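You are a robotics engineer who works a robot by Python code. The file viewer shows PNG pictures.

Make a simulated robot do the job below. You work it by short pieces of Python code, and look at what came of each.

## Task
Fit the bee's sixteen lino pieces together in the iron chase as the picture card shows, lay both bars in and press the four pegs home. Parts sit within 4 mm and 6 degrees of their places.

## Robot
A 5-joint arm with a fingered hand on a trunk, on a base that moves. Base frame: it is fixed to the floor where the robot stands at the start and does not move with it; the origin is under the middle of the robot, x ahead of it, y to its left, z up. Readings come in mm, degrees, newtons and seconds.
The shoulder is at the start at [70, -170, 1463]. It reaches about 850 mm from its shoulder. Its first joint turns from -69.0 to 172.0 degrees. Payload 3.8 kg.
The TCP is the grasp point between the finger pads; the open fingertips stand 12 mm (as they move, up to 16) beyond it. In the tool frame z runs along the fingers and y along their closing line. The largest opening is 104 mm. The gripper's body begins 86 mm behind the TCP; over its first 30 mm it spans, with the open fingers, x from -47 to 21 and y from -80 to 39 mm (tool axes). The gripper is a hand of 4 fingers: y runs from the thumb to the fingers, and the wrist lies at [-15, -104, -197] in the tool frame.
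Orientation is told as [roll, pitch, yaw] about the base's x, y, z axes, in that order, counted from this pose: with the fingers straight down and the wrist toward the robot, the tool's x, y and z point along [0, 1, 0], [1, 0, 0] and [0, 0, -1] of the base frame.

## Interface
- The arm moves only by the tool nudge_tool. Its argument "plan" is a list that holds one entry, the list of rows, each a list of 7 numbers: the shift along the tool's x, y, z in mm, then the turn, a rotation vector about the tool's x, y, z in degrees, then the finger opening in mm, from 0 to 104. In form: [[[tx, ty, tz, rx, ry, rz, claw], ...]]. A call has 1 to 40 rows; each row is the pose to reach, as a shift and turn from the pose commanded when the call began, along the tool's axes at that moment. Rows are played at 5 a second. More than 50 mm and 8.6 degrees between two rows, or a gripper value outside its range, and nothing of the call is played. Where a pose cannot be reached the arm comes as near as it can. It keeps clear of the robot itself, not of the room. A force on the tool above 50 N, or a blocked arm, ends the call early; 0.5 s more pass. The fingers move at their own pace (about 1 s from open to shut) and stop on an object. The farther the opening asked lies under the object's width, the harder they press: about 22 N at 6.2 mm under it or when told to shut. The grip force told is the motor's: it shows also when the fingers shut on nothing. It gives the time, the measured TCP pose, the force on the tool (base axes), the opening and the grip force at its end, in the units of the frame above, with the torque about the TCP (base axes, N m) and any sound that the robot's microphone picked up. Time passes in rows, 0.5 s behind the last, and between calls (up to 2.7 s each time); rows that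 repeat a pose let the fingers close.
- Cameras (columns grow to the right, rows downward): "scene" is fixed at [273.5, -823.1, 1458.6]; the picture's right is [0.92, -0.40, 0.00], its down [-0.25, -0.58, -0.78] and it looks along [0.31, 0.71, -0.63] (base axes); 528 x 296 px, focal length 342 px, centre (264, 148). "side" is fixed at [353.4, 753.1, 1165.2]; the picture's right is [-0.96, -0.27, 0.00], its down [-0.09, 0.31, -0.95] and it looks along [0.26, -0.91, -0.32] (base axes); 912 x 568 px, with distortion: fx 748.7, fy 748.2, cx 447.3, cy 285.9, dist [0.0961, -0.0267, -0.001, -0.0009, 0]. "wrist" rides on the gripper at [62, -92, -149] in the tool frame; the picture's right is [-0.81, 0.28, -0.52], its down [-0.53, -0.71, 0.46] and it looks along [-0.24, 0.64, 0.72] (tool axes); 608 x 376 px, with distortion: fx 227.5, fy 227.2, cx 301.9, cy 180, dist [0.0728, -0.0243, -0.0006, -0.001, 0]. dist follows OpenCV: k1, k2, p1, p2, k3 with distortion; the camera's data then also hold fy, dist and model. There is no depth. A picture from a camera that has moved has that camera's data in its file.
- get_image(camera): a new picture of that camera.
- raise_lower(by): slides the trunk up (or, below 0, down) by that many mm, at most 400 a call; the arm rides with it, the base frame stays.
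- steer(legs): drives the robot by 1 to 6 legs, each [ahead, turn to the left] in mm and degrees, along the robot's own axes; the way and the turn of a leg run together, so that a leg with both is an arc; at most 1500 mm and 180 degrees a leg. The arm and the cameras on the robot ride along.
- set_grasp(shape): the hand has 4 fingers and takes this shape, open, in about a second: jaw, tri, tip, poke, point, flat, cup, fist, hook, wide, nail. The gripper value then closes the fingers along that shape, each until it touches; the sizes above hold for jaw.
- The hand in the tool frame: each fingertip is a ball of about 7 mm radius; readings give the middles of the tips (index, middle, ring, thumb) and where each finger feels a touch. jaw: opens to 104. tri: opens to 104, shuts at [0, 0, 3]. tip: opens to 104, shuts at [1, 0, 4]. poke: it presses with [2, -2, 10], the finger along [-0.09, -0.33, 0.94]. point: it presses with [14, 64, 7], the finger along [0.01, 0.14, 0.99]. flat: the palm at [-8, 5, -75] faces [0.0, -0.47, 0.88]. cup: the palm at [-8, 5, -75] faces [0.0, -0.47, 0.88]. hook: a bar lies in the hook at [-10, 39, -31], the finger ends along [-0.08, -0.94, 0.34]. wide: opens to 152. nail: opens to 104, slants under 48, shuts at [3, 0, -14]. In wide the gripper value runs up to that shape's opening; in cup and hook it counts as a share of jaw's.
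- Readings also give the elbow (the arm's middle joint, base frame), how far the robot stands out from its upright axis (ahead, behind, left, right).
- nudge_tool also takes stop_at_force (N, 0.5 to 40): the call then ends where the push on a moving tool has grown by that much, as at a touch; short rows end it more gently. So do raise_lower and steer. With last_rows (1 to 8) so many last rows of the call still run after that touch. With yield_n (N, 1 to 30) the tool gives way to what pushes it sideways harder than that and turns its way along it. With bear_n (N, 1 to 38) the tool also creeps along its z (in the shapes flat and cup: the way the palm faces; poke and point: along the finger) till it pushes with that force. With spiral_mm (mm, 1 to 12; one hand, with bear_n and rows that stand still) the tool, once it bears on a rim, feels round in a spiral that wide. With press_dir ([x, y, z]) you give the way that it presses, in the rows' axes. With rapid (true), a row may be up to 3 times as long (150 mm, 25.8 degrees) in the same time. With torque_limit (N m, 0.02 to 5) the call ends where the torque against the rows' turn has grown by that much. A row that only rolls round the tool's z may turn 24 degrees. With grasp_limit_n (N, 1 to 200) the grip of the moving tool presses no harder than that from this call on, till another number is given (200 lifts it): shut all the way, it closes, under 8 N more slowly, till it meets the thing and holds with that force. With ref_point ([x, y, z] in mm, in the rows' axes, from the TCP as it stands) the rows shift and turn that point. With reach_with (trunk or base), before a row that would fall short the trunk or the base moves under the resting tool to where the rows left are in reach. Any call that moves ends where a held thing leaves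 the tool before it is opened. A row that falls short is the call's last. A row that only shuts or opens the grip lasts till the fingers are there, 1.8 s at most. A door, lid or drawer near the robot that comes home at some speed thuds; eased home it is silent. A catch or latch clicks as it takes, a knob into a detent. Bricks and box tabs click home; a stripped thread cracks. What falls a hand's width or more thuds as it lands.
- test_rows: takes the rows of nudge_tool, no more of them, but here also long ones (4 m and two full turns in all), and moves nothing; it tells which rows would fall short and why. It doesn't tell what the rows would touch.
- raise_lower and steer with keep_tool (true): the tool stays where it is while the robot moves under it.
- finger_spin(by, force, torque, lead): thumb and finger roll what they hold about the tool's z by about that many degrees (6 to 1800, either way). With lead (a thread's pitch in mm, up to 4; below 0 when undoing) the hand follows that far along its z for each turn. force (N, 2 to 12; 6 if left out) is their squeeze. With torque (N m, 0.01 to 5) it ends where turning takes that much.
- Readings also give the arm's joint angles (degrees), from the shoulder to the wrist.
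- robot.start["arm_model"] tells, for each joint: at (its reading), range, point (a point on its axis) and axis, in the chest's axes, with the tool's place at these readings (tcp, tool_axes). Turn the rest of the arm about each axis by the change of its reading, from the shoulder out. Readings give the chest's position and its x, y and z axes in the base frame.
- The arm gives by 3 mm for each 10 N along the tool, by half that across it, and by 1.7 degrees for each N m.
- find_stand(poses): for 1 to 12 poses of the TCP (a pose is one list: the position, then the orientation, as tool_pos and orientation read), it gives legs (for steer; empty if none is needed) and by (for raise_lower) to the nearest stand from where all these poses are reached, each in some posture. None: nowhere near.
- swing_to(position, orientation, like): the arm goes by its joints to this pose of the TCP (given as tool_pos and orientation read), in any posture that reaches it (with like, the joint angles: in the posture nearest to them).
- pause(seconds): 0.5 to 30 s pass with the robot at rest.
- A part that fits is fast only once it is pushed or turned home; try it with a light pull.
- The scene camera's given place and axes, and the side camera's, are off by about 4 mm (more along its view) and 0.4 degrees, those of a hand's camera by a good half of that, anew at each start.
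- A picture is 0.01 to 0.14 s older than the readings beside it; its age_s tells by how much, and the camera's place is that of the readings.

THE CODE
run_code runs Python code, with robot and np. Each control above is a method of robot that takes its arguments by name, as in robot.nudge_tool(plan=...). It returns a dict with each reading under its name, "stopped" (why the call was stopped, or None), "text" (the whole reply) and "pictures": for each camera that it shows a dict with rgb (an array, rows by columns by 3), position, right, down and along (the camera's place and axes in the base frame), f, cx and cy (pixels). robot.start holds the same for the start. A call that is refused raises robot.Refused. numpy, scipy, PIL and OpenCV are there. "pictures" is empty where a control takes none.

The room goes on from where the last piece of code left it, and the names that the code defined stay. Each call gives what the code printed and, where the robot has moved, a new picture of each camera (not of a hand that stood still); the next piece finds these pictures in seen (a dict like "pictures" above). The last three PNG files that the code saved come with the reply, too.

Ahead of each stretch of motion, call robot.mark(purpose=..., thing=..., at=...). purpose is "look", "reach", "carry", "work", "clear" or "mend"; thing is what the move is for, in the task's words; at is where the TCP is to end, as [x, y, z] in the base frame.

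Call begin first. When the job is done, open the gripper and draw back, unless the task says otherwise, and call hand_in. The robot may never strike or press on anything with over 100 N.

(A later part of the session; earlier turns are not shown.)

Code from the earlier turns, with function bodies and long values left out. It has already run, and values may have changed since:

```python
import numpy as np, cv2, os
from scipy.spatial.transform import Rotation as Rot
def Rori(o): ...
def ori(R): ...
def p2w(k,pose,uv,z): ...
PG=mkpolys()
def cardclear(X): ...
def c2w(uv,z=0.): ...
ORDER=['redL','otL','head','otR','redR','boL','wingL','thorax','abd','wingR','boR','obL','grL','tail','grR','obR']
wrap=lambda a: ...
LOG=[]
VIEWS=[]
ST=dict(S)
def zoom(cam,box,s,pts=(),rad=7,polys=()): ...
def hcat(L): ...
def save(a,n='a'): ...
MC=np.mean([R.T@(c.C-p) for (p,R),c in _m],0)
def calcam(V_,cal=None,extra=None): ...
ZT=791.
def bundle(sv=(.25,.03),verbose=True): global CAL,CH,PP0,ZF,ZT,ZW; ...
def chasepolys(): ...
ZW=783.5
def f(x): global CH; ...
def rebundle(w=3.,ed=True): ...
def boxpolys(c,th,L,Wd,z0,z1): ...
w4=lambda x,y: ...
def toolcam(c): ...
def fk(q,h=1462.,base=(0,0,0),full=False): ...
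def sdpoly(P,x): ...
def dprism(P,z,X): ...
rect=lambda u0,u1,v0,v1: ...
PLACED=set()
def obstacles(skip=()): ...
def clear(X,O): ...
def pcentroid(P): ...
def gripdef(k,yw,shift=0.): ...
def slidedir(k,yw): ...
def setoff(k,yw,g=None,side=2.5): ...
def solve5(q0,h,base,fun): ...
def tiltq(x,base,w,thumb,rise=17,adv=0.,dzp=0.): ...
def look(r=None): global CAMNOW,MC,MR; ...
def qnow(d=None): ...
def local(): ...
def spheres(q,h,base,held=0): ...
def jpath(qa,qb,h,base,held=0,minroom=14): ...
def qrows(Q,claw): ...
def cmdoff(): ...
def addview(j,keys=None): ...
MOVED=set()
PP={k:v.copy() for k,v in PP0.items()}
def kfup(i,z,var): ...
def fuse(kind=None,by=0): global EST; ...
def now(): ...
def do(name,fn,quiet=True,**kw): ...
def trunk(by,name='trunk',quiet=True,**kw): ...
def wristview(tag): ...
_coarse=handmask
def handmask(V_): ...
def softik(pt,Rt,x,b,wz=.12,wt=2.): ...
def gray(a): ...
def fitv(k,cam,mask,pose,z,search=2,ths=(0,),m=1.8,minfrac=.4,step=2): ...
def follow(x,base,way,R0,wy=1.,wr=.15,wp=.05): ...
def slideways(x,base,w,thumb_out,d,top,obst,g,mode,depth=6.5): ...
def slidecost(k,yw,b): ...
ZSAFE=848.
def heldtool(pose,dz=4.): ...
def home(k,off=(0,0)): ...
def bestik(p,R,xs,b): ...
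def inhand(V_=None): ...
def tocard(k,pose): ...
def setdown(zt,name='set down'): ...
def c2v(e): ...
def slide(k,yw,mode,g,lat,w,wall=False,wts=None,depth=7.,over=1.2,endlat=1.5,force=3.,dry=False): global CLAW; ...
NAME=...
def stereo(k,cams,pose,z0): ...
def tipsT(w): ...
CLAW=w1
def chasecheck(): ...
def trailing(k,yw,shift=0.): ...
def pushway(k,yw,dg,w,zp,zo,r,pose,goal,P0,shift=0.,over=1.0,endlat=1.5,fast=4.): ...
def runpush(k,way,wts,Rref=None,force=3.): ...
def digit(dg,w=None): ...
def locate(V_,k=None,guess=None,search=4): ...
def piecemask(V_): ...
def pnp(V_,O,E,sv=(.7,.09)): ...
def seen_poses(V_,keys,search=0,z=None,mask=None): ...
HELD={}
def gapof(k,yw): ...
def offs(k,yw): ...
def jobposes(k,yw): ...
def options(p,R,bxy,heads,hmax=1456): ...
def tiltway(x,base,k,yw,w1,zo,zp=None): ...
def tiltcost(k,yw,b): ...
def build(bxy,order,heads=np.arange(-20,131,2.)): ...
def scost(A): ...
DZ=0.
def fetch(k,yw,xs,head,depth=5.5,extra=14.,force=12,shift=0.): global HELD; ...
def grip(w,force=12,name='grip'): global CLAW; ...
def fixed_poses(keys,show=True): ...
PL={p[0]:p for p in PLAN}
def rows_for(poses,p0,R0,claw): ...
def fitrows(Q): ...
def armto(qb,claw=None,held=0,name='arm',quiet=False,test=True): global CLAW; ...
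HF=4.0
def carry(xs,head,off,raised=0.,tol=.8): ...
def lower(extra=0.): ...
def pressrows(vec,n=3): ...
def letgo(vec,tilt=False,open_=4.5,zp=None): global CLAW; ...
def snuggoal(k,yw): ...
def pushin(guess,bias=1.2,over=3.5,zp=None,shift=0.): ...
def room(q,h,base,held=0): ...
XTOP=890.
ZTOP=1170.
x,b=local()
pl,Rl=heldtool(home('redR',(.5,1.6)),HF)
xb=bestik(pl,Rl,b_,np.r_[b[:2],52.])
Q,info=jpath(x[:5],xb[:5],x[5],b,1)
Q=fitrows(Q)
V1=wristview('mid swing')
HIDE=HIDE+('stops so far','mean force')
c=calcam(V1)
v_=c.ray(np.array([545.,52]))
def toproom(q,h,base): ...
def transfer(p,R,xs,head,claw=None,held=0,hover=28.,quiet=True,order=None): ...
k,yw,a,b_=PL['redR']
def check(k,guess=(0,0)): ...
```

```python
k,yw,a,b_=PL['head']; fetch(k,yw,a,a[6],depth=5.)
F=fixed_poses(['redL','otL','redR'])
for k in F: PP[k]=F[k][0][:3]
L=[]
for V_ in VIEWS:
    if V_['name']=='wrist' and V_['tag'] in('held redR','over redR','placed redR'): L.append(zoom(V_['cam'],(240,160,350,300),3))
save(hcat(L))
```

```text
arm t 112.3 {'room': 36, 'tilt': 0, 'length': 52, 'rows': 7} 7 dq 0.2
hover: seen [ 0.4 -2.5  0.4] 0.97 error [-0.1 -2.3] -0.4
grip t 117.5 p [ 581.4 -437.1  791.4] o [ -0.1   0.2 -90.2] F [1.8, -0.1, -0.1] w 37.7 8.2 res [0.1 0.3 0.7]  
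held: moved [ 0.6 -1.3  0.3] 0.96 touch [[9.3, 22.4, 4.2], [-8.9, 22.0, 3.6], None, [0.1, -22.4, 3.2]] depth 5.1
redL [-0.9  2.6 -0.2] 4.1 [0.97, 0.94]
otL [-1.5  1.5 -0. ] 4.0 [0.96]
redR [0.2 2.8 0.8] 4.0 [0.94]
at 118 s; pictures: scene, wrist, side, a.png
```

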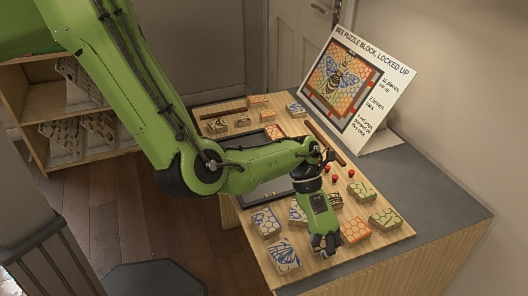

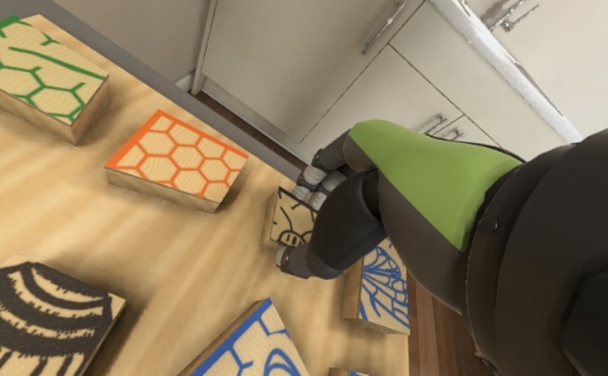

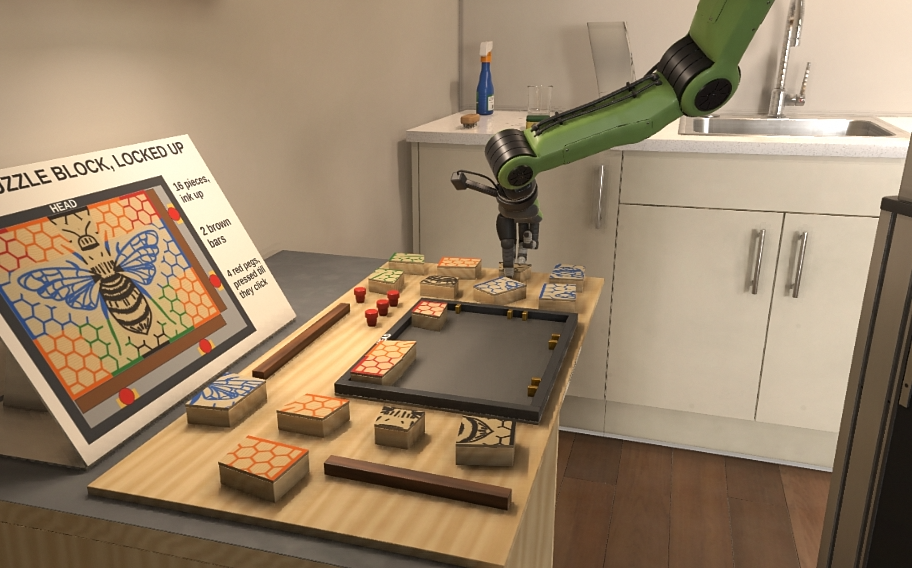

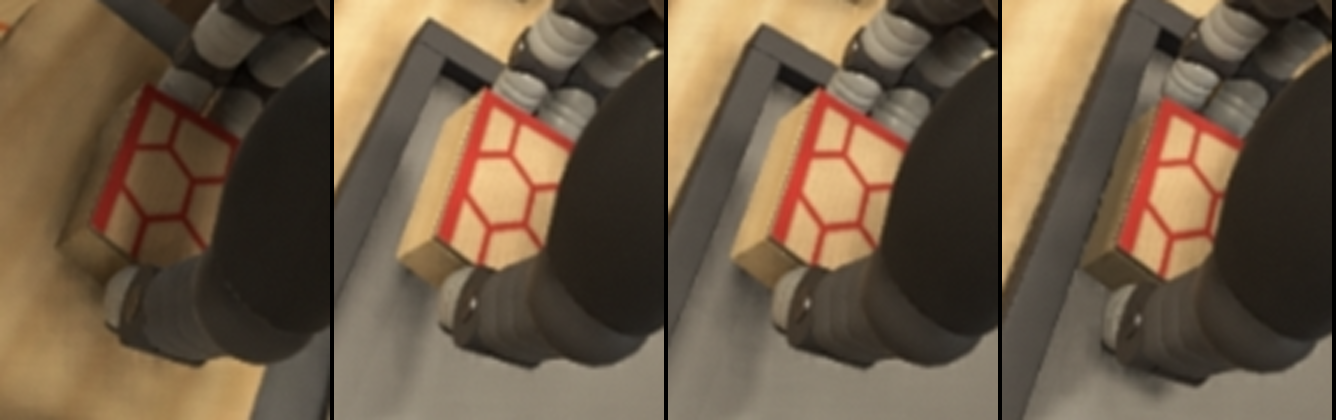

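```python
V_=[a for a in VIEWS if a['name']=='side'][-1]; c=calcam(V_)
polys=[p2w(k,PP[k],PG[k],ZT+HF) for k in('redL','otL','redR')]+[c2w(np.array([(0,60),(0,0),(282,0),(282,60)]),ZW)]
save(hcat([zoom(c,(330,290,460,400),7),zoom(c,(330,290,460,400),7,polys=polys)]))
for d in LOG[-14:]: print(d['name'],d['t'],d['est'][0].round(1),d['wrist_force'],d['gripper_width'],d.get('touch'))
```

```text
arm 98.2 [588.7 103.5 847.6] [-0.5, -0.1, -0.4] 44.3 [[7.9, 22.7, 3.9], [-8.7, 24.0, 3.5], None, [0.1, -25.2, 2.6]]
turn 100.7 [ 653.2 -198.7  846.8] [-0.3, -0.3, -0.5] 43.7 [[8.0, 22.6, 4.0], [-7.8, 24.6, 4.5], None, [-1.3, -24.2, 3.1]]
arm 101.5 [ 654.8 -197.1  852.7] [-0.5, 0.1, 0.9] 44.2 [[8.0, 23.1, 3.3], [-9.2, 24.1, 3.1], None, [-0.7, -24.9, 3.0]]
down 102.5 [ 654.9 -197.2  821.9] [-0.1, 0.1, 0.1] 44.2 [[7.9, 23.6, 3.8], [-9.0, 24.1, 3.0], None, [-0.8, -25.2, 3.1]]
trim 103.5 [ 656.6 -198.6  820.7] [0.7, -0.4, -0.4] 44.2 [[8.5, 23.1, 4.4], [-9.0, 24.1, 4.0], None, [-0.2, -24.3, 2.7]]
set down 105.7 [ 656.9 -199.1  794.1] [0.7, 0.2, 0.6] 44.2 [[8.4, 23.0, 3.4], [-9.0, 24.0, 3.0], None, [0.2, -23.3, 2.8]]
release 107.7 [ 660.5 -199.6  792.9] [0.1, -0.9, 0.0] 52.8 None
up 108.9 [ 660.1 -199.6  848.8] [-0.6, 0.5, -0.8] 52.9 None
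turn 110.5 [ 614.3 -395.1  849. ] [-0.8, 0.2, -0.1] 52.9 None
arm 112.3 [ 580.3 -435.2  849. ] [-0.1, 0.1, -0.5] 57.8 None
down 113.3 [ 581.5 -434.2  820.2] [0.0, 0.2, 0.2] 57.8 None
trim 114.1 [ 581.6 -437.4  816. ] [0.7, -0.2, 0.1] 57.8 None
onto 116.0 [ 581.3 -437.2  791.2] [-0.5, 0.4, -1.0] 57.8 None
grip 117.5 [ 581.4 -437.1  791.4] [1.8, -0.1, -0.1] 37.7 [[9.3, 22.4, 4.2], [-8.9, 22.0, 3.6], None, [0.1, -22.4, 3.2]]
at 118 s; pictures: a.png
```

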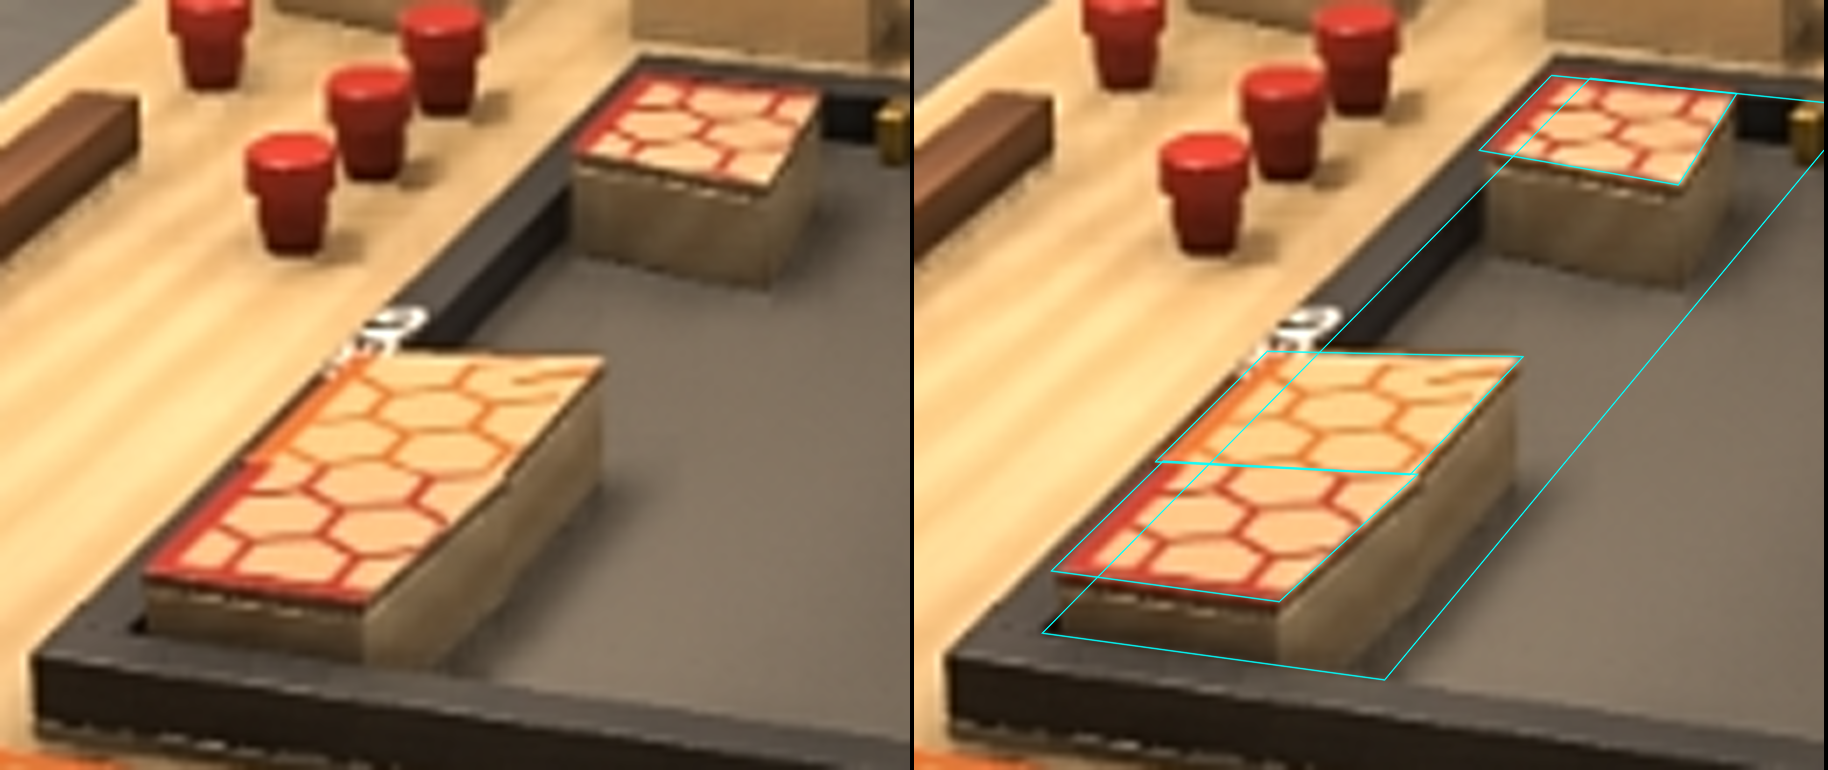

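```python
def heldpose():
    """where the held piece is now, from the hand camera placed by the things at rest"""
    k=HELD['k']; V_=wristview('held at '+k); o=inhand(V_); cam,e,_=locate(V_); p,R=now(); p0,R0=HELD['tool']
    if not(o and o['ncc']>.8): return None
    dR=Rot.from_rotvec(e[3:],degrees=True).as_matrix(); ec=e[:3]+(dR-np.eye(3))@(-R@MC); X=p+ec+R@R0.T@(np.r_[o['pose'][:2],ZT]-p0)
    return np.r_[tocard(k,np.r_[X[:2],o['pose'][2]+ori(R)[2]-ori(R0)[2]]),X[2]-ZT-HF]
def press(vec):
    Q,x,b=pressrows(vec); do('snug',robot.nudge_tool,False,plan=[qrows(Q,CLAW)]); print('   piece (u,v,turn,height)',heldpose())
def opengrip(open_=4.5):
    global CLAW
    CLAW=HELD['w']+open_; robot.mark(purpose='clear',thing='let go of the %s piece'%NAME[HELD['k']],at=now()[0].round().tolist())
    do('release',robot.nudge_tool,True,plan=[[[0,0,0,0,0,0,CLAW]]]); PLACED.add(HELD['k'])
k,yw,a,b_=PL['head']; carry(b_,b_[6],(-.3,1.6),raised=3.); lower(); press((-.6,-3.2))
```

```text
arm t 123.8 {'room': 18, 'tilt': 0, 'length': 92, 'rows': 9} 9 dq 0.2
over place: slip [ 0.6  0.2 -0.8] view says [-0.2  0.1 -0.2] error (u,v) [-0.3  0.6] -0.3
set down t 126.9 p [655.6 -96.2 796.7] o [-0.2  0.3 -0.9] F [-0.4, -0.3, -0.4] w 39.3 8.2 res [0.6 0.3 0.5]  
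snug t 128.2 p [659.  -95.9 796.9] o [-0.1  0.2 -0.8] F [-2.1, 1.4, 0.1] w 39.4 8.8 res [ 0.6 -0.1  0.9]  
   piece (u,v,turn,height) [-1.22 -0.53  0.02  2.28]
at 128 s; pictures: scene, wrist, side
```

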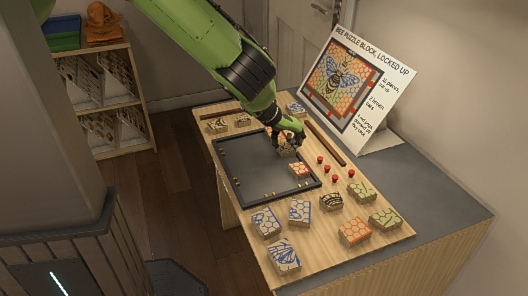

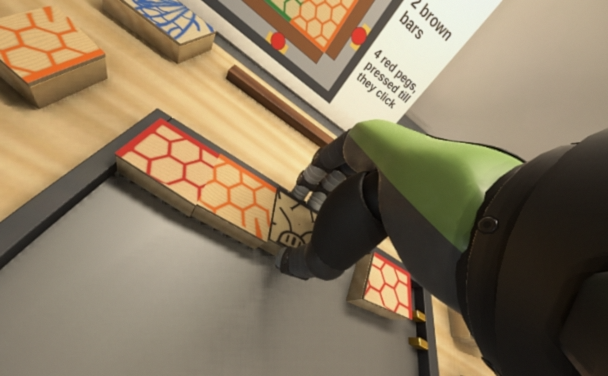

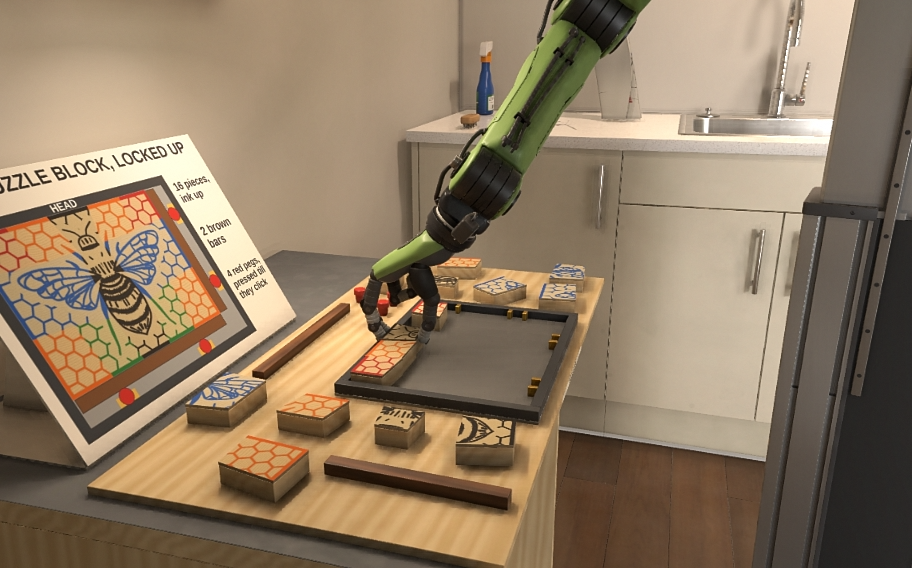

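```python
opengrip(); check('head')
k,yw,a,b_=PL['otR']; fetch(k,yw,a,a[6],depth=5.)
def refresh(keys=None,z=True):
    F=fixed_poses(keys or [k for k in ORDER if k in PLACED],False); s=''
    for k,(xs,n_) in F.items():
        if n_ and max(n_)>.86: PP[k]=xs[:3] if len(n_)>1 else (PP[k]+xs[:3])/2 if np.abs(xs[:3]-PP[k]).max()<1 else xs[:3]
        s+='%s %s%s; '%(k,tocard(k,PP[k]).round(1).tolist(),'' if n_ and max(n_)>.86 else '?')+('HIGH %.1f '%(xs[3]-ZT-HF) if abs(xs[3]-ZT-HF)>1 else '')
    print(s)
refresh()
```

```text
head now at [-0.5 -1.   0.1] 0.98
arm t 134.5 {'room': 36, 'tilt': 4, 'length': 241, 'rows': 16} 16 dq 0.4
Traceback (most recent call last):
  File "code55", line 3, in <module>
    k,yw,a,b_=PL['otR']; fetch(k,yw,a,a[6],depth=5.)
                         ~~~~~^^^^^^^^^^^^^^^^^^^^^^
  File "code43", line 10, in fetch
    V_=wristview('hover '+k); o=fitv(k,calcam(V_),handmask(V_),PP[k],ZT,2,minfrac=.3); assert o and o['ncc']>.8,o
                                                                                              ^^^^^^^^^^^^^^^^^
AssertionError: {'k': 'otR', 'pose': array([685.21, 108.24, -93.55]), 'ncc': 0.7832125528169785, 'frac': 0.9418407679277244, 'U': array([[172.5 ,  22.09],
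       [182.5 ,  22.09],
       [162.5 ,  22.09],
       [172.5 ,  32.09],
       [172.5 ,  12.09]]), 'uv': array([[282.23, 233.85],
       [291.64, 239.18],
       [272.58, 228.4 ],
       [278.34, 244.17],
       [285.85, 224.21]])}
at 137 s; pictures: scene, wrist, side
```

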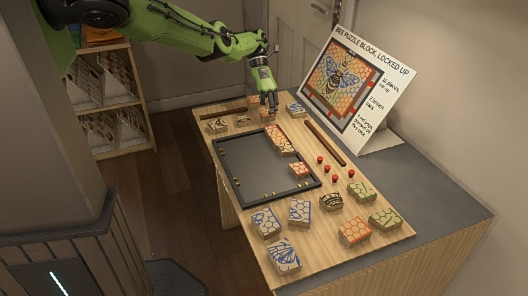

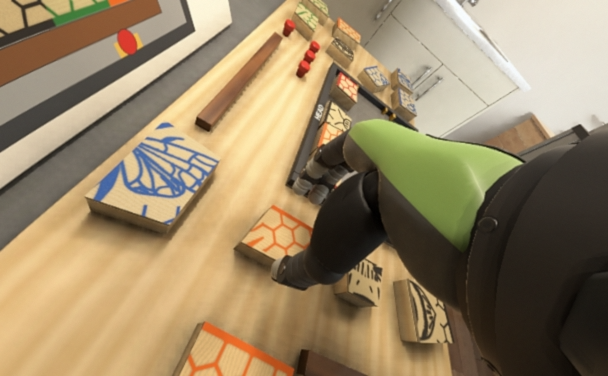

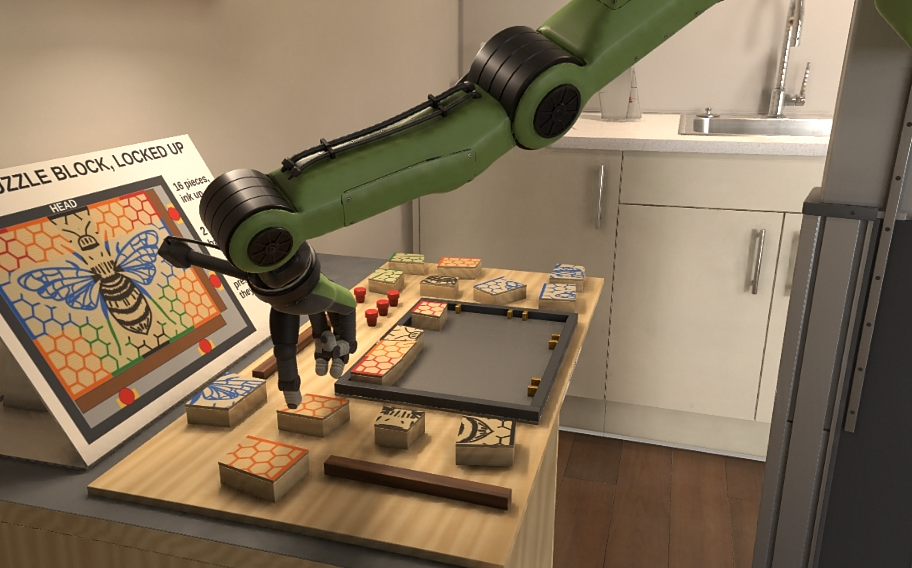

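```python
def handmask(V_):
    m=_coarse(V_)
    if V_['name']!='wrist': return m
    im=cv2.GaussianBlur(V_['cam'].img,(3,3),0).astype(int); r_,g_,b_=im[...,0],im[...,1],im[...,2]
    g=(((r_-b_<.27*r_+6)|((r_<105)&(r_-b_<.4*r_)))&(b_-r_<20))|(g_>r_+3)
    g=cv2.morphologyEx((g&cv2.dilate(m.astype(np.uint8),np.ones((15,15)))).astype(np.uint8),cv2.MORPH_OPEN,cv2.getStructuringElement(cv2.MORPH_ELLIPSE,(7,7)))
    cv2.fillPoly(g,[np.array([(356,122),(400,122),(530,156),(608,130),(608,376),(482,376),(460,310),(415,280),(384,240),(335,280),(300,275),(296,258),(310,240),(314,215),(330,188),(354,174)],np.int32)],1)
    return cv2.dilate(g,cv2.getStructuringElement(cv2.MORPH_ELLIPSE,(7,7)))>0
def fetch(k,yw,xs,head,depth=5.5,extra=14.,force=12,shift=0.,go=True,da=0.):
    global HELD
    c,a,w,_=gripdef(k,yw,shift); a+=da; zg=ZT+DZ-depth+3.7; HELD={}
    tgt=lambda ps:(p2w(k,ps,c,zg),Rori([0,0,ps[2]+a]))
    pg,Rg=tgt(PP[k]); cl=clear(pg+tipsT(w+extra)@Rg.T,obstacles([k])); assert cl[0]>3,cl
    robot.mark(purpose='reach',thing='the %s piece'%NAME[k],at=pg.round().tolist())
    if go: transfer(pg,Rg,xs,head,claw=w+extra)
    V_=wristview('hover '+k); o=fitv(k,calcam(V_),handmask(V_),PP[k],ZT,2,minfrac=.3); assert o and o['ncc']>.72,o
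    dp_=o['pose']-PP[k]; assert np.abs(dp_).max()<3.5,dp_
    pg,Rg=tgt(PP[k]+.6*dp_); p,R=now(); er=Rg.T@(p-pg); ey=wrap(ori(R)[2]-ori(Rg)[2]); print('hover: seen',dp_.round(1),round(o['ncc'],2),'error',er[:2].round(1),round(ey,1))
    if abs(er[0])>3 or abs(er[1])>2.2 or abs(ey)>2:
        x,b=local(); armto(softik(np.r_[pg[:2],p[2]-3],Rg,x,b,.25),name='trim',test=False,quiet=True)
    trunk(zg-now()[0][2],'onto',True,stop_at_force=4); assert not ST['stopped']
    grip(w,force); t=ST.get('touch'); assert t and all(t[i] is not None for i in(0,1,3)),t
    V_=wristview('held '+k); o=fitv(k,calcam(V_),handmask(V_),PP[k],ZT,2,(-3,0,3),minfrac=.2); assert o and o['ncc']>.75,o
    print('held: moved',(o['pose']-PP[k]).round(1),round(o['ncc'],2),'touch',t,'depth',round(ZT+DZ-now()[0][2]+3.7,1))
    HELD=dict(k=k,yw=yw,pose=o['pose'],tool=now(),w=w-.6); MOVED.add(k)
def refresh(keys=None,z=True):
    F=fixed_poses(keys or [k for k in ORDER if k in PLACED],False); s=''
    for k,(xs,n_) in F.items():
        if n_ and max(n_)>.86: PP[k]=xs[:3] if len(n_)>1 else (PP[k]+xs[:3])/2 if np.abs(xs[:3]-PP[k]).max()<1 else xs[:3]
        s+='%s %s%s; '%(k,tocard(k,PP[k]).round(1).tolist(),'' if n_ and max(n_)>.86 else '?')+('HIGH %.1f '%(xs[3]-ZT-HF) if abs(xs[3]-ZT-HF)>1 else '')
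    print(s)
k,yw,a,b_=PL['otR']; fetch(k,yw,a,a[6],depth=5.,go=False); refresh()
```

```text
hover: seen [ 0.7  0.5 -0.2] 0.96 error [0.1 0.8] -0.1
grip t 140.5 p [686.8 107.6 791.6] o [  0.1   0.1 -93.6] F [0.7, -0.1, -0.2] w 37.2 6.7 res [ 0.2 -0.7 -0.1]  
held: moved [0.4 1.3 0.3] 0.94 touch [[8.5, 20.2, 3.7], [-8.8, 20.2, 4.1], None, [0.1, -23.5, 2.9]] depth 4.8
redL [-1.1, 2.7, -0.1]; otL [-1.7, 1.5, 0.0]; head [-0.7, -0.8, 0.0]; redR [0.2, 2.8, 0.9];
at 141 s; pictures: scene, wrist, side
```

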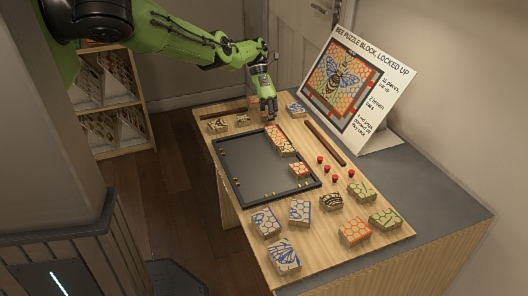

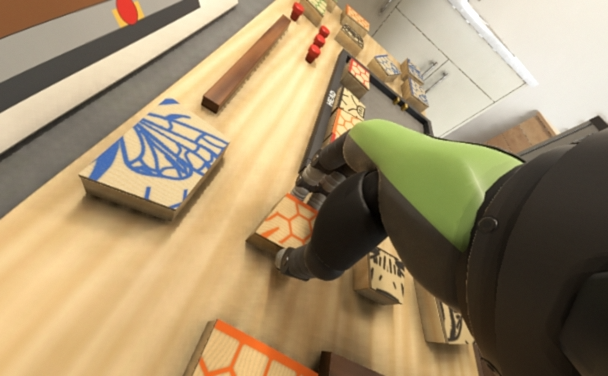

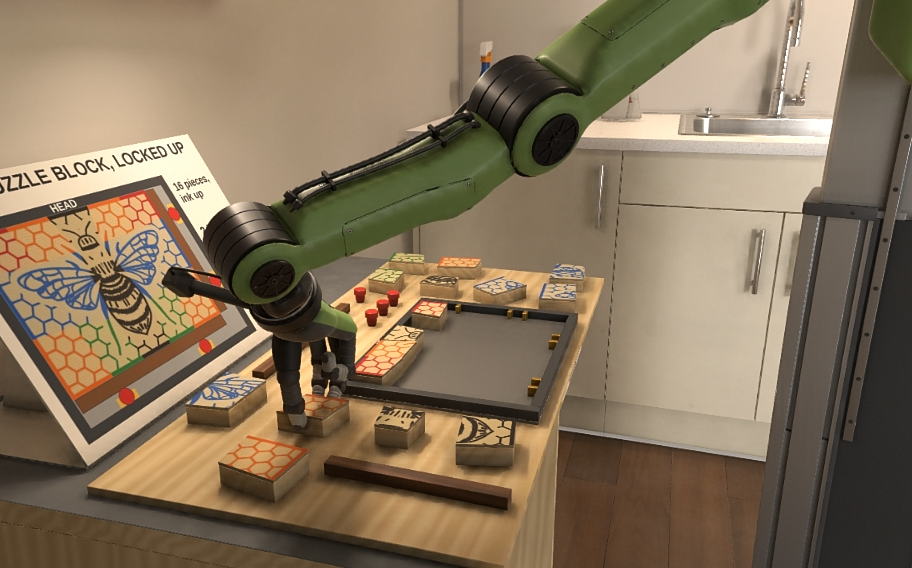

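```python
k,yw,a,b_=PL['otR']; carry(b_,b_[6],(-.4,1.6),raised=2.8,tol=.7); lower(); assert not ST['stopped']; press((.3,-3.2)); opengrip(); check('otR')
```

```text
Traceback (most recent call last):
  File "code57", line 2, in <module>
    k,yw,a,b_=PL['otR']; carry(b_,b_[6],(-.4,1.6),raised=2.8,tol=.7); lower(); assert not ST['stopped']; press((.3,-3.2)); opengrip(); check('otR')
                         ~~~~~^^^^^^^^^^^^^^^^^^^^^^^^^^^^^^^^^^^^^^
  File "code45", line 6, in carry
    transfer(pl,Rl,xs,head,held=1,hover=28-raised)
    ~~~~~~~~^^^^^^^^^^^^^^^^^^^^^^^^^^^^^^^^^^^^^^
  File "code51", line 15, in transfer
    if held: assert ST['finger_force']>3 and ST['gripper_width']>8,ST
                    ^^^^^^^^^^^^^^^^^^^^^^^^^^^^^^^^^^^^^^^^^^^^^^
AssertionError: {'stopped': None, 'text': 't: 142.7\ntool_pos: [686.2, 107.7, 929.8]\norientation: [0.1, -0.2, -93.6]\nwrist_force: [-0.1, 0.2, -0.2]\ntorque: [-0.01, -0.01, -0.01]\ngripper_width: 36.5\nfinger_force: 2.1\nshape: tri\nfingertips: [[10.0, 24.9, 4.7], [-9.2, 24.4, 3.6], [-24.8, -4.7, -63.6], [-0.5, -29.8, 3.5]]\ntouch: [[9.5, 19.4, 5.2], [-9.1, 20.6, 3.6], -, [-0.3, -23.6, 2.6]]\njoint angles: [43.2, 32.2, 0.0, 26.2, 0.0, -104.2, 140.0]\nelbow: [483.8, 30.1, 1222.5]\ntrunk travel left (down, up): [-866.0, 74.0]\nrobot x, y, heading: [72.7, -164.5, 75.8]\nstands out: [577.0, 272.0, 309.0, 586.0]\nchest position: [74.2, -164.7, 1414.3]\nchest axes: [[0.2436, 0.9699, -0.0003], [-0.9699, 0.2436, 0.0006], [0.0006, 0.0002, 1.0]]\nstops so far: 1', 't': 142.7, 'tool_pos': [686.2, 107.7, 929.8], 'orientation': [0.1, -0.2, -93.6], 'wrist_force': [-0.1, 0.2, -0.2], 'torque': [-0.01, -0.01, -0.01], 'gripper_width': 36.5, 'finger_force': 2.1, 'shape': 'tri', 'fingertips': [[10.0, 24.9, 4.7], [-9.2, 24.4, 3.6], [-24.8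, -4.7, -63.6], [-0.5, -29.8, 3.5]], 'touch': [[9.5, 19.4, 5.2], [-9.1, 20.6, 3.6], None, [-0.3, -23.6, 2.6]], 'joint angles': [43.2, 32.2, 0.0, 26.2, 0.0, -104.2, 140.0], 'elbow': [483.8, 30.1, 1222.5], 'trunk travel left (down, up)': [-866.0, 74.0], 'robot x, y, heading': [72.7, -164.5, 75.8], 'stands out': [577.0, 272.0, 309.0, 586.0], 'chest position': [74.2, -164.7, 1414.3], 'chest axes': [[0.2436, 0.9699, -0.0003], [-0.9699, 0.2436, 0.0006], [0.0006, 0.0002, 1.0]], 'stops so far': 1, 'name': 'up', 'cam': (array([ 753.4,  195.9, 1078.1]), array([[-0.83, -0.22,  0.52],
       [-0.49,  0.74, -0.46],
       [-0.28, -0.63, -0.72]])), 'est': (array([686.22, 107.59, 930.43]), array([[ 1.  , -0.06,  0.  ],
       [-0.06, -1.  , -0.  ],
       [ 0.  ,  0.  , -1.  ]])), 'res': array([ 0.1,  0. , -1.9])}
at 143 s; pictures: scene, wrist, side
```

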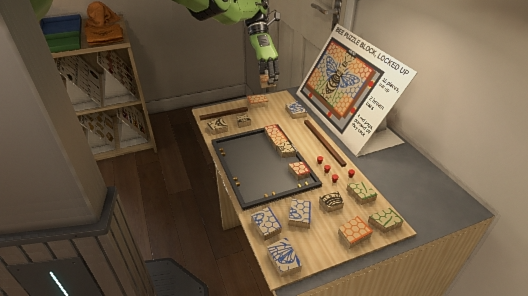

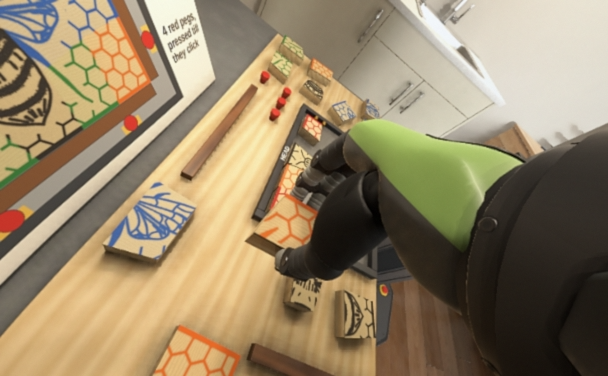

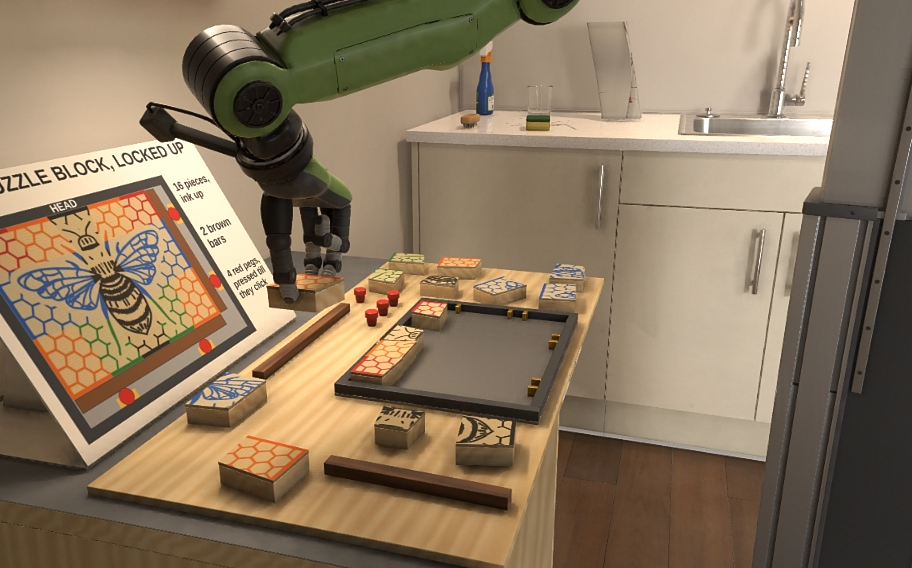

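```python
def grip(w,force=10,name='grip'):
    global CLAW
    CLAW=max(w-16,0); do(name,robot.nudge_tool,False,plan=[[[0,0,0,0,0,0,CLAW]]],grasp_limit_n=force)
grip(44.2)
k,yw,a,b_=PL['otR']; carry(b_,b_[6],(-.4,1.6),raised=2.8,tol=.7)
```

```text
grip t 143.4 p [686.7 107.  931. ] o [  0.1  -0.1 -93.7] F [0.4, -0.6, 0.6] w 37.9 9.6 res [-0.3  0.6 -1.3]  
arm t 147.4 {'room': 17, 'tilt': 3, 'length': 128, 'rows': 18} 18 dq 0.1
over place: slip [ 0.2  0.2 -0.3] view says [-0.2  1.4  0.1] error (u,v) [-2.1  0.2] -0.2
over place: slip [ 0.1  0.1 -0.1] view says [-0.2  1.7  0.2] error (u,v) [-1.1  0.6] -0.2
at 151 s; pictures: scene, wrist, side
```

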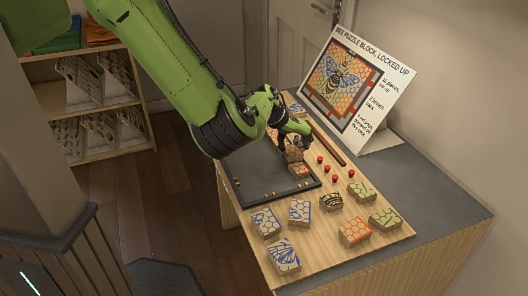

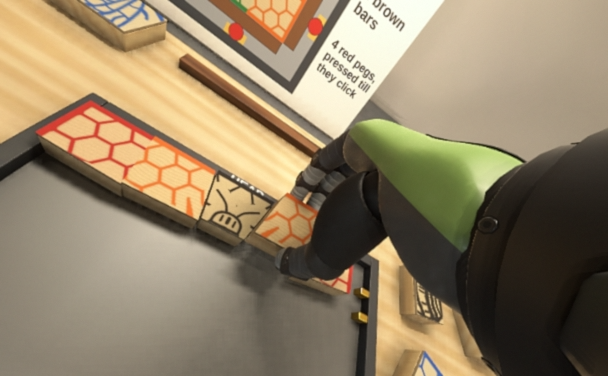

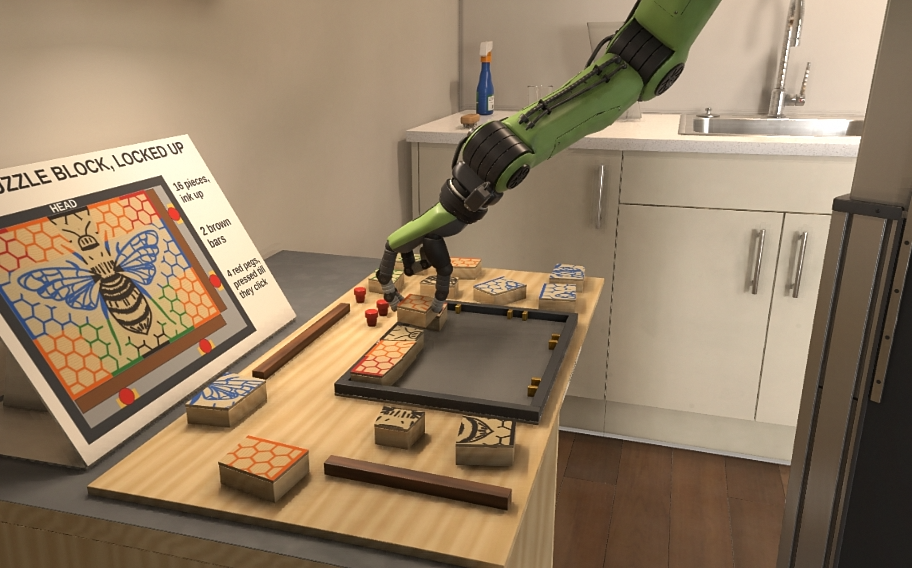

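```python
lower(); assert not ST['stopped']; press((.8,-3.6)); opengrip(); check('otR')
```

```text
set down t 152.9 p [ 655.8 -145.4  798.1] o [ 0.1  0.1 -1.6] F [-0.1, 0.3, 0.0] w 36.5 10.1 res [-0.1 -0.1  0.4]  
snug t 153.8 p [ 658.6 -145.2  798. ] o [ 0.1 -0.1 -1.6] F [-2.0, -0.3, -0.3] w 36.2 10.1 res [-0.4  0.6 -0. ]  
   piece (u,v,turn,height) [-0.09 -0.66  0.1   2.9 ]
otR now at [ 0.4 -0.8 -0.3] 0.98
at 155 s; pictures: scene, wrist, side
```

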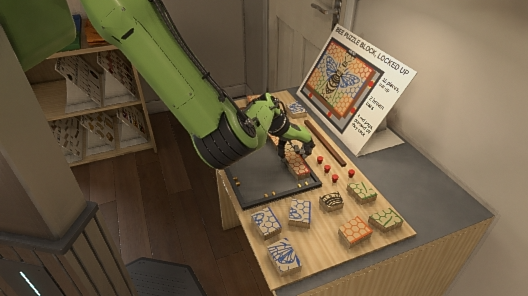

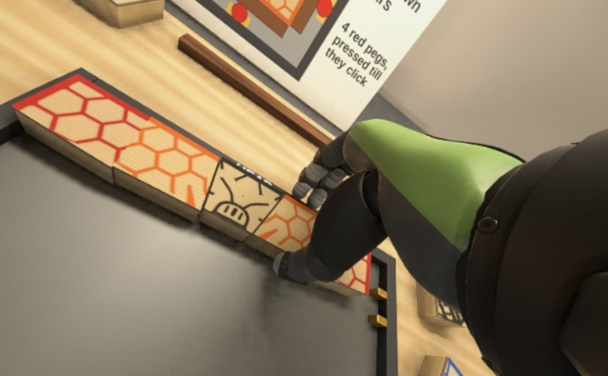

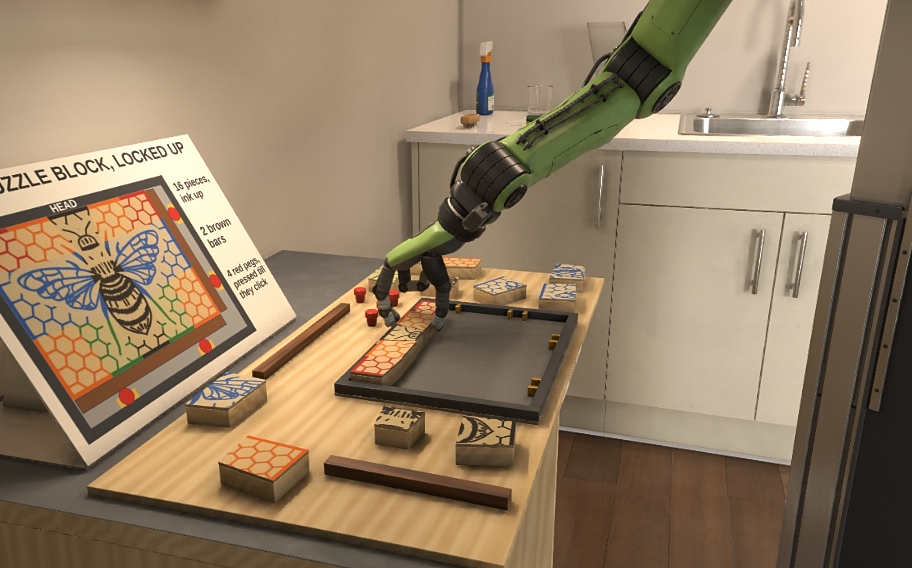

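```python
k,yw,a,b_=PL['boL']; fetch(k,yw,a,a[6],depth=5.); refresh()
carry(b_,b_[6],(1.3,4.0),raised=2.8); lower(); assert not ST['stopped']; press((-2.6,-5.8))
```

```text
arm t 158.3 {'room': 36, 'tilt': 1, 'length': 203, 'rows': 8} 8 dq 0.3
hover: seen [-0.1 -2.4  0.3] 0.99 error [ 1.9 -0.3] 0.2
grip t 162.9 p [ 582.9 -332.6  790.5] o [ -0.    0.1 -29.6] F [-0.2, -0.3, 0.2] w 44.3 12.0 res [1.1 0.7 0.3]  
held: moved [-1.7 -1.3  0. ] 0.99 touch [[7.8, 24.1, 4.0], [-8.8, 23.9, 3.6], None, [0.3, -26.8, 2.7]] depth 5.9
redL [-0.9, 2.6, -0.2]; otL [-1.6, 1.5, 0.0]; head [-0.6, -0.9, 0.1]; otR [1.0, -1.1, 0.3]; redR [0.5, 2.8, 0.5]; 
arm t 168.2 {'room': 18, 'tilt': 2, 'length': 401, 'rows': 19} 19 dq 0.3
over place: slip [ 0.1 -0.1  0.4] view says [-0.2 -0.2  0.6] error (u,v) [-1.  -0.5] 0.0
over place: slip [-0.  -0.   0.1] view says [-0.3 -0.1  1. ] error (u,v) [1.2 1. ] 0.1
set down t 174.4 p [596.2   3.8 797.3] o [-0.3  0.3 89.1] F [-0.8, -0.3, -1.0] w 44.5 11.7 res [ 0.2 -0.2  0.6] STOP the force on the tool changed by as much as was asked; the commanded pose is now the measured one 
Traceback (most recent call last):
  File "code60", line 3, in <module>
    carry(b_,b_[6],(1.3,4.0),raised=2.8); lower(); assert not ST['stopped']; press((-2.6,-5.8))
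                                                          ^^^^^^^^^^^^^^^^^
AssertionError
at 174 s; pictures: scene, wrist, side
```

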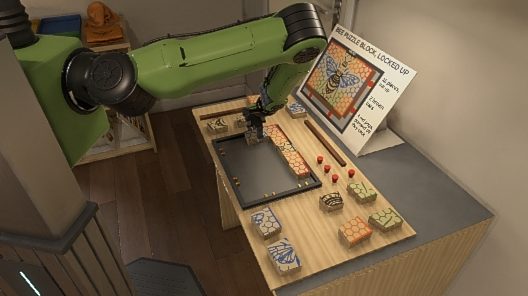

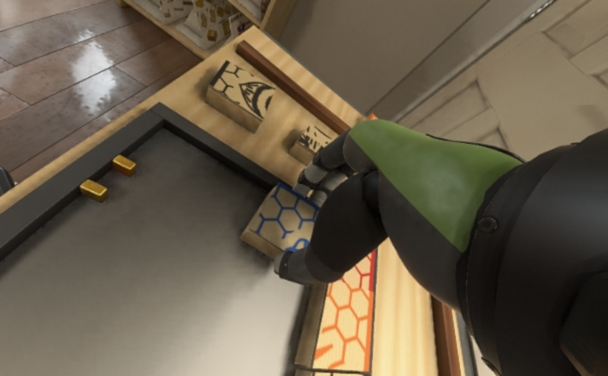

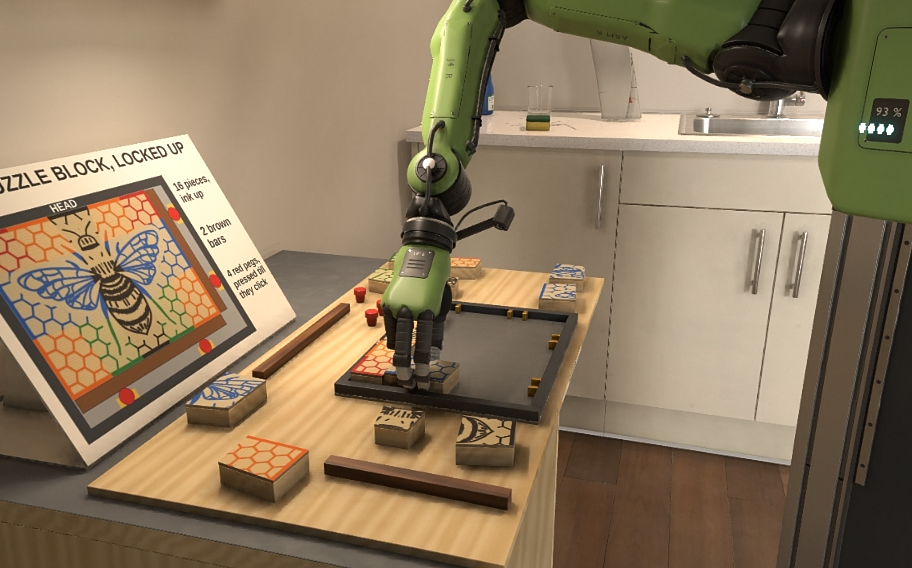

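```python
hp_=heldpose(); print(hp_); press((-1.6-hp_[0],-1.6-hp_[1]))
```

```text
[2.1  4.2  0.24 3.66]
snug t 175.2 p [601.3   6.8 797.9] o [-1.1  2.4 89.1] F [-0.5, -1.0, 2.8] w 44.1 12.1 res [ 0.2 -0.3  0.2]  
   piece (u,v,turn,height) [-2.08 -0.33  0.22  3.82]
at 175 s; pictures: scene, wrist, side
```

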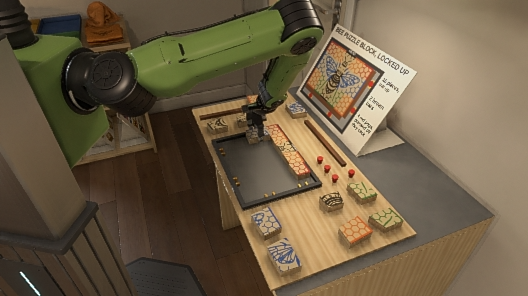

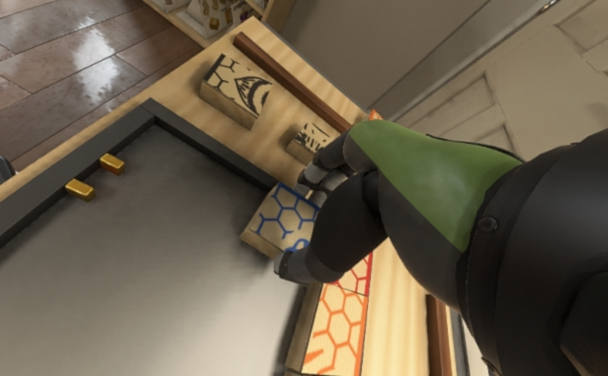

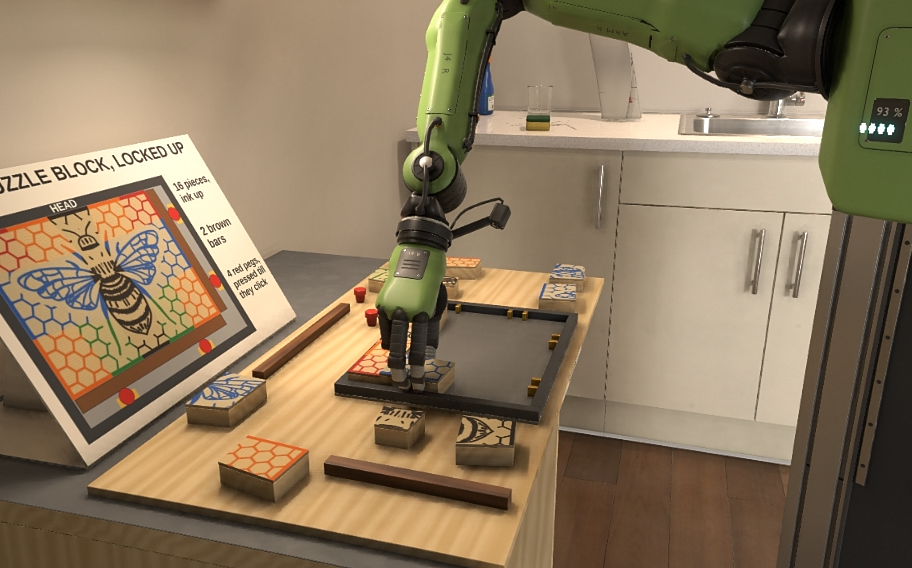

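```python
opengrip(); check('boL')
k,yw,a,b_=PL['obL']; fetch(k,yw,a,a[6],depth=5.); refresh()
```

```text
boL now at [-0.5 -0.   0.3] 0.95
arm t 186.0 {'room': 34, 'tilt': 16, 'length': 225, 'rows': 23} 23 dq 0.1
hover: seen [ 0.4 -3.1 -0.1] 0.97 error [-0.3 -0.9] 0.1
grip t 190.6 p [ 676.5 -437.2  790.6] o [  0.   0. -83.] F [-0.9, -0.7, -0.9] w 45.8 12.0 res [ 1.  -0.3  0.6]  
held: moved [ 0.8 -0.3 -1.2] 0.98 touch [[8.6, 26.4, 4.5], [-7.7, 25.4, 3.5], None, [0.9, -25.9, 2.7]] depth 5.9
redL [-0.9, -0.8, -0.2]; otL [-0.8, -0.2, -1.2]; head [-0.5, -0.9, 0.1]; otR [1.0, -1.1, 0.1]; redR [0.6, 2.9, 0.2]; boL [-0.5, -0.7, -0.1];
at 191 s; pictures: scene, wrist, side
```

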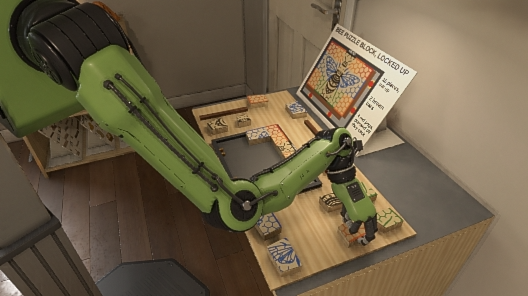

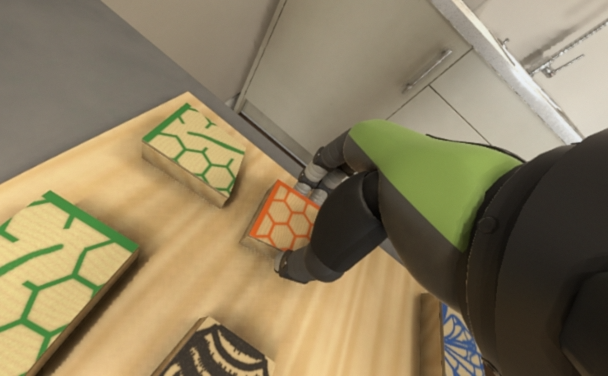

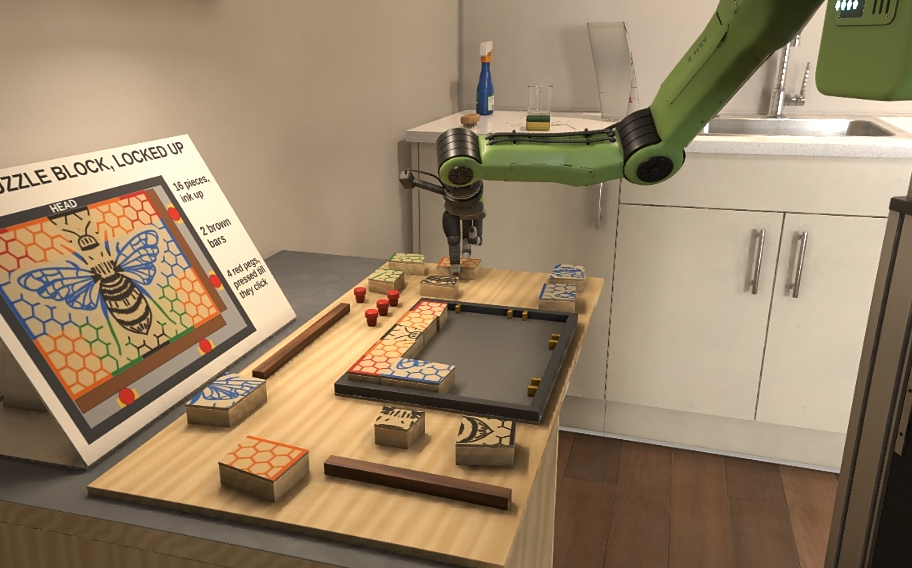

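```python
carry(b_,b_[6],(1.2,1.4),raised=3.4,tol=1.4); lower(.3)
hp_=heldpose(); print(hp_); press((-1.3-hp_[0],-1.3-hp_[1])); opengrip(); check('obL')
```

```text
arm t 198.6 {'room': 15, 'tilt': 11, 'length': 238, 'rows': 22} 22 dq 0.2
Traceback (most recent call last):
  File "code63", line 2, in <module>
    carry(b_,b_[6],(1.2,1.4),raised=3.4,tol=1.4); lower(.3)
    ~~~~~^^^^^^^^^^^^^^^^^^^^^^^^^^^^^^^^^^^^^^^
  File "code45", line 8, in carry
    V_=wristview('over '+k); o=inhand(V_); assert o and o['ncc']>.8,o
                                                  ^^^^^^^^^^^^^^^^^
AssertionError: {'k': 'obL', 'pose': array([ 674.73, -433.5 ,  187.38]), 'ncc': 0.12650835644415237, 'frac': 0.5737584753527579, 'U': array([[ 27.69, 159.64],
       [ 37.69, 159.64],
       [ 17.69, 159.64],
       [ 27.69, 169.64],
       [ 27.69, 149.64]]), 'uv': array([[285.22, 221.24],
       [280.89, 232.69],
       [289.22, 210.66],
       [274.12, 214.83],
       [296.  , 227.5 ]])}
at 200 s; pictures: scene, wrist, side
```

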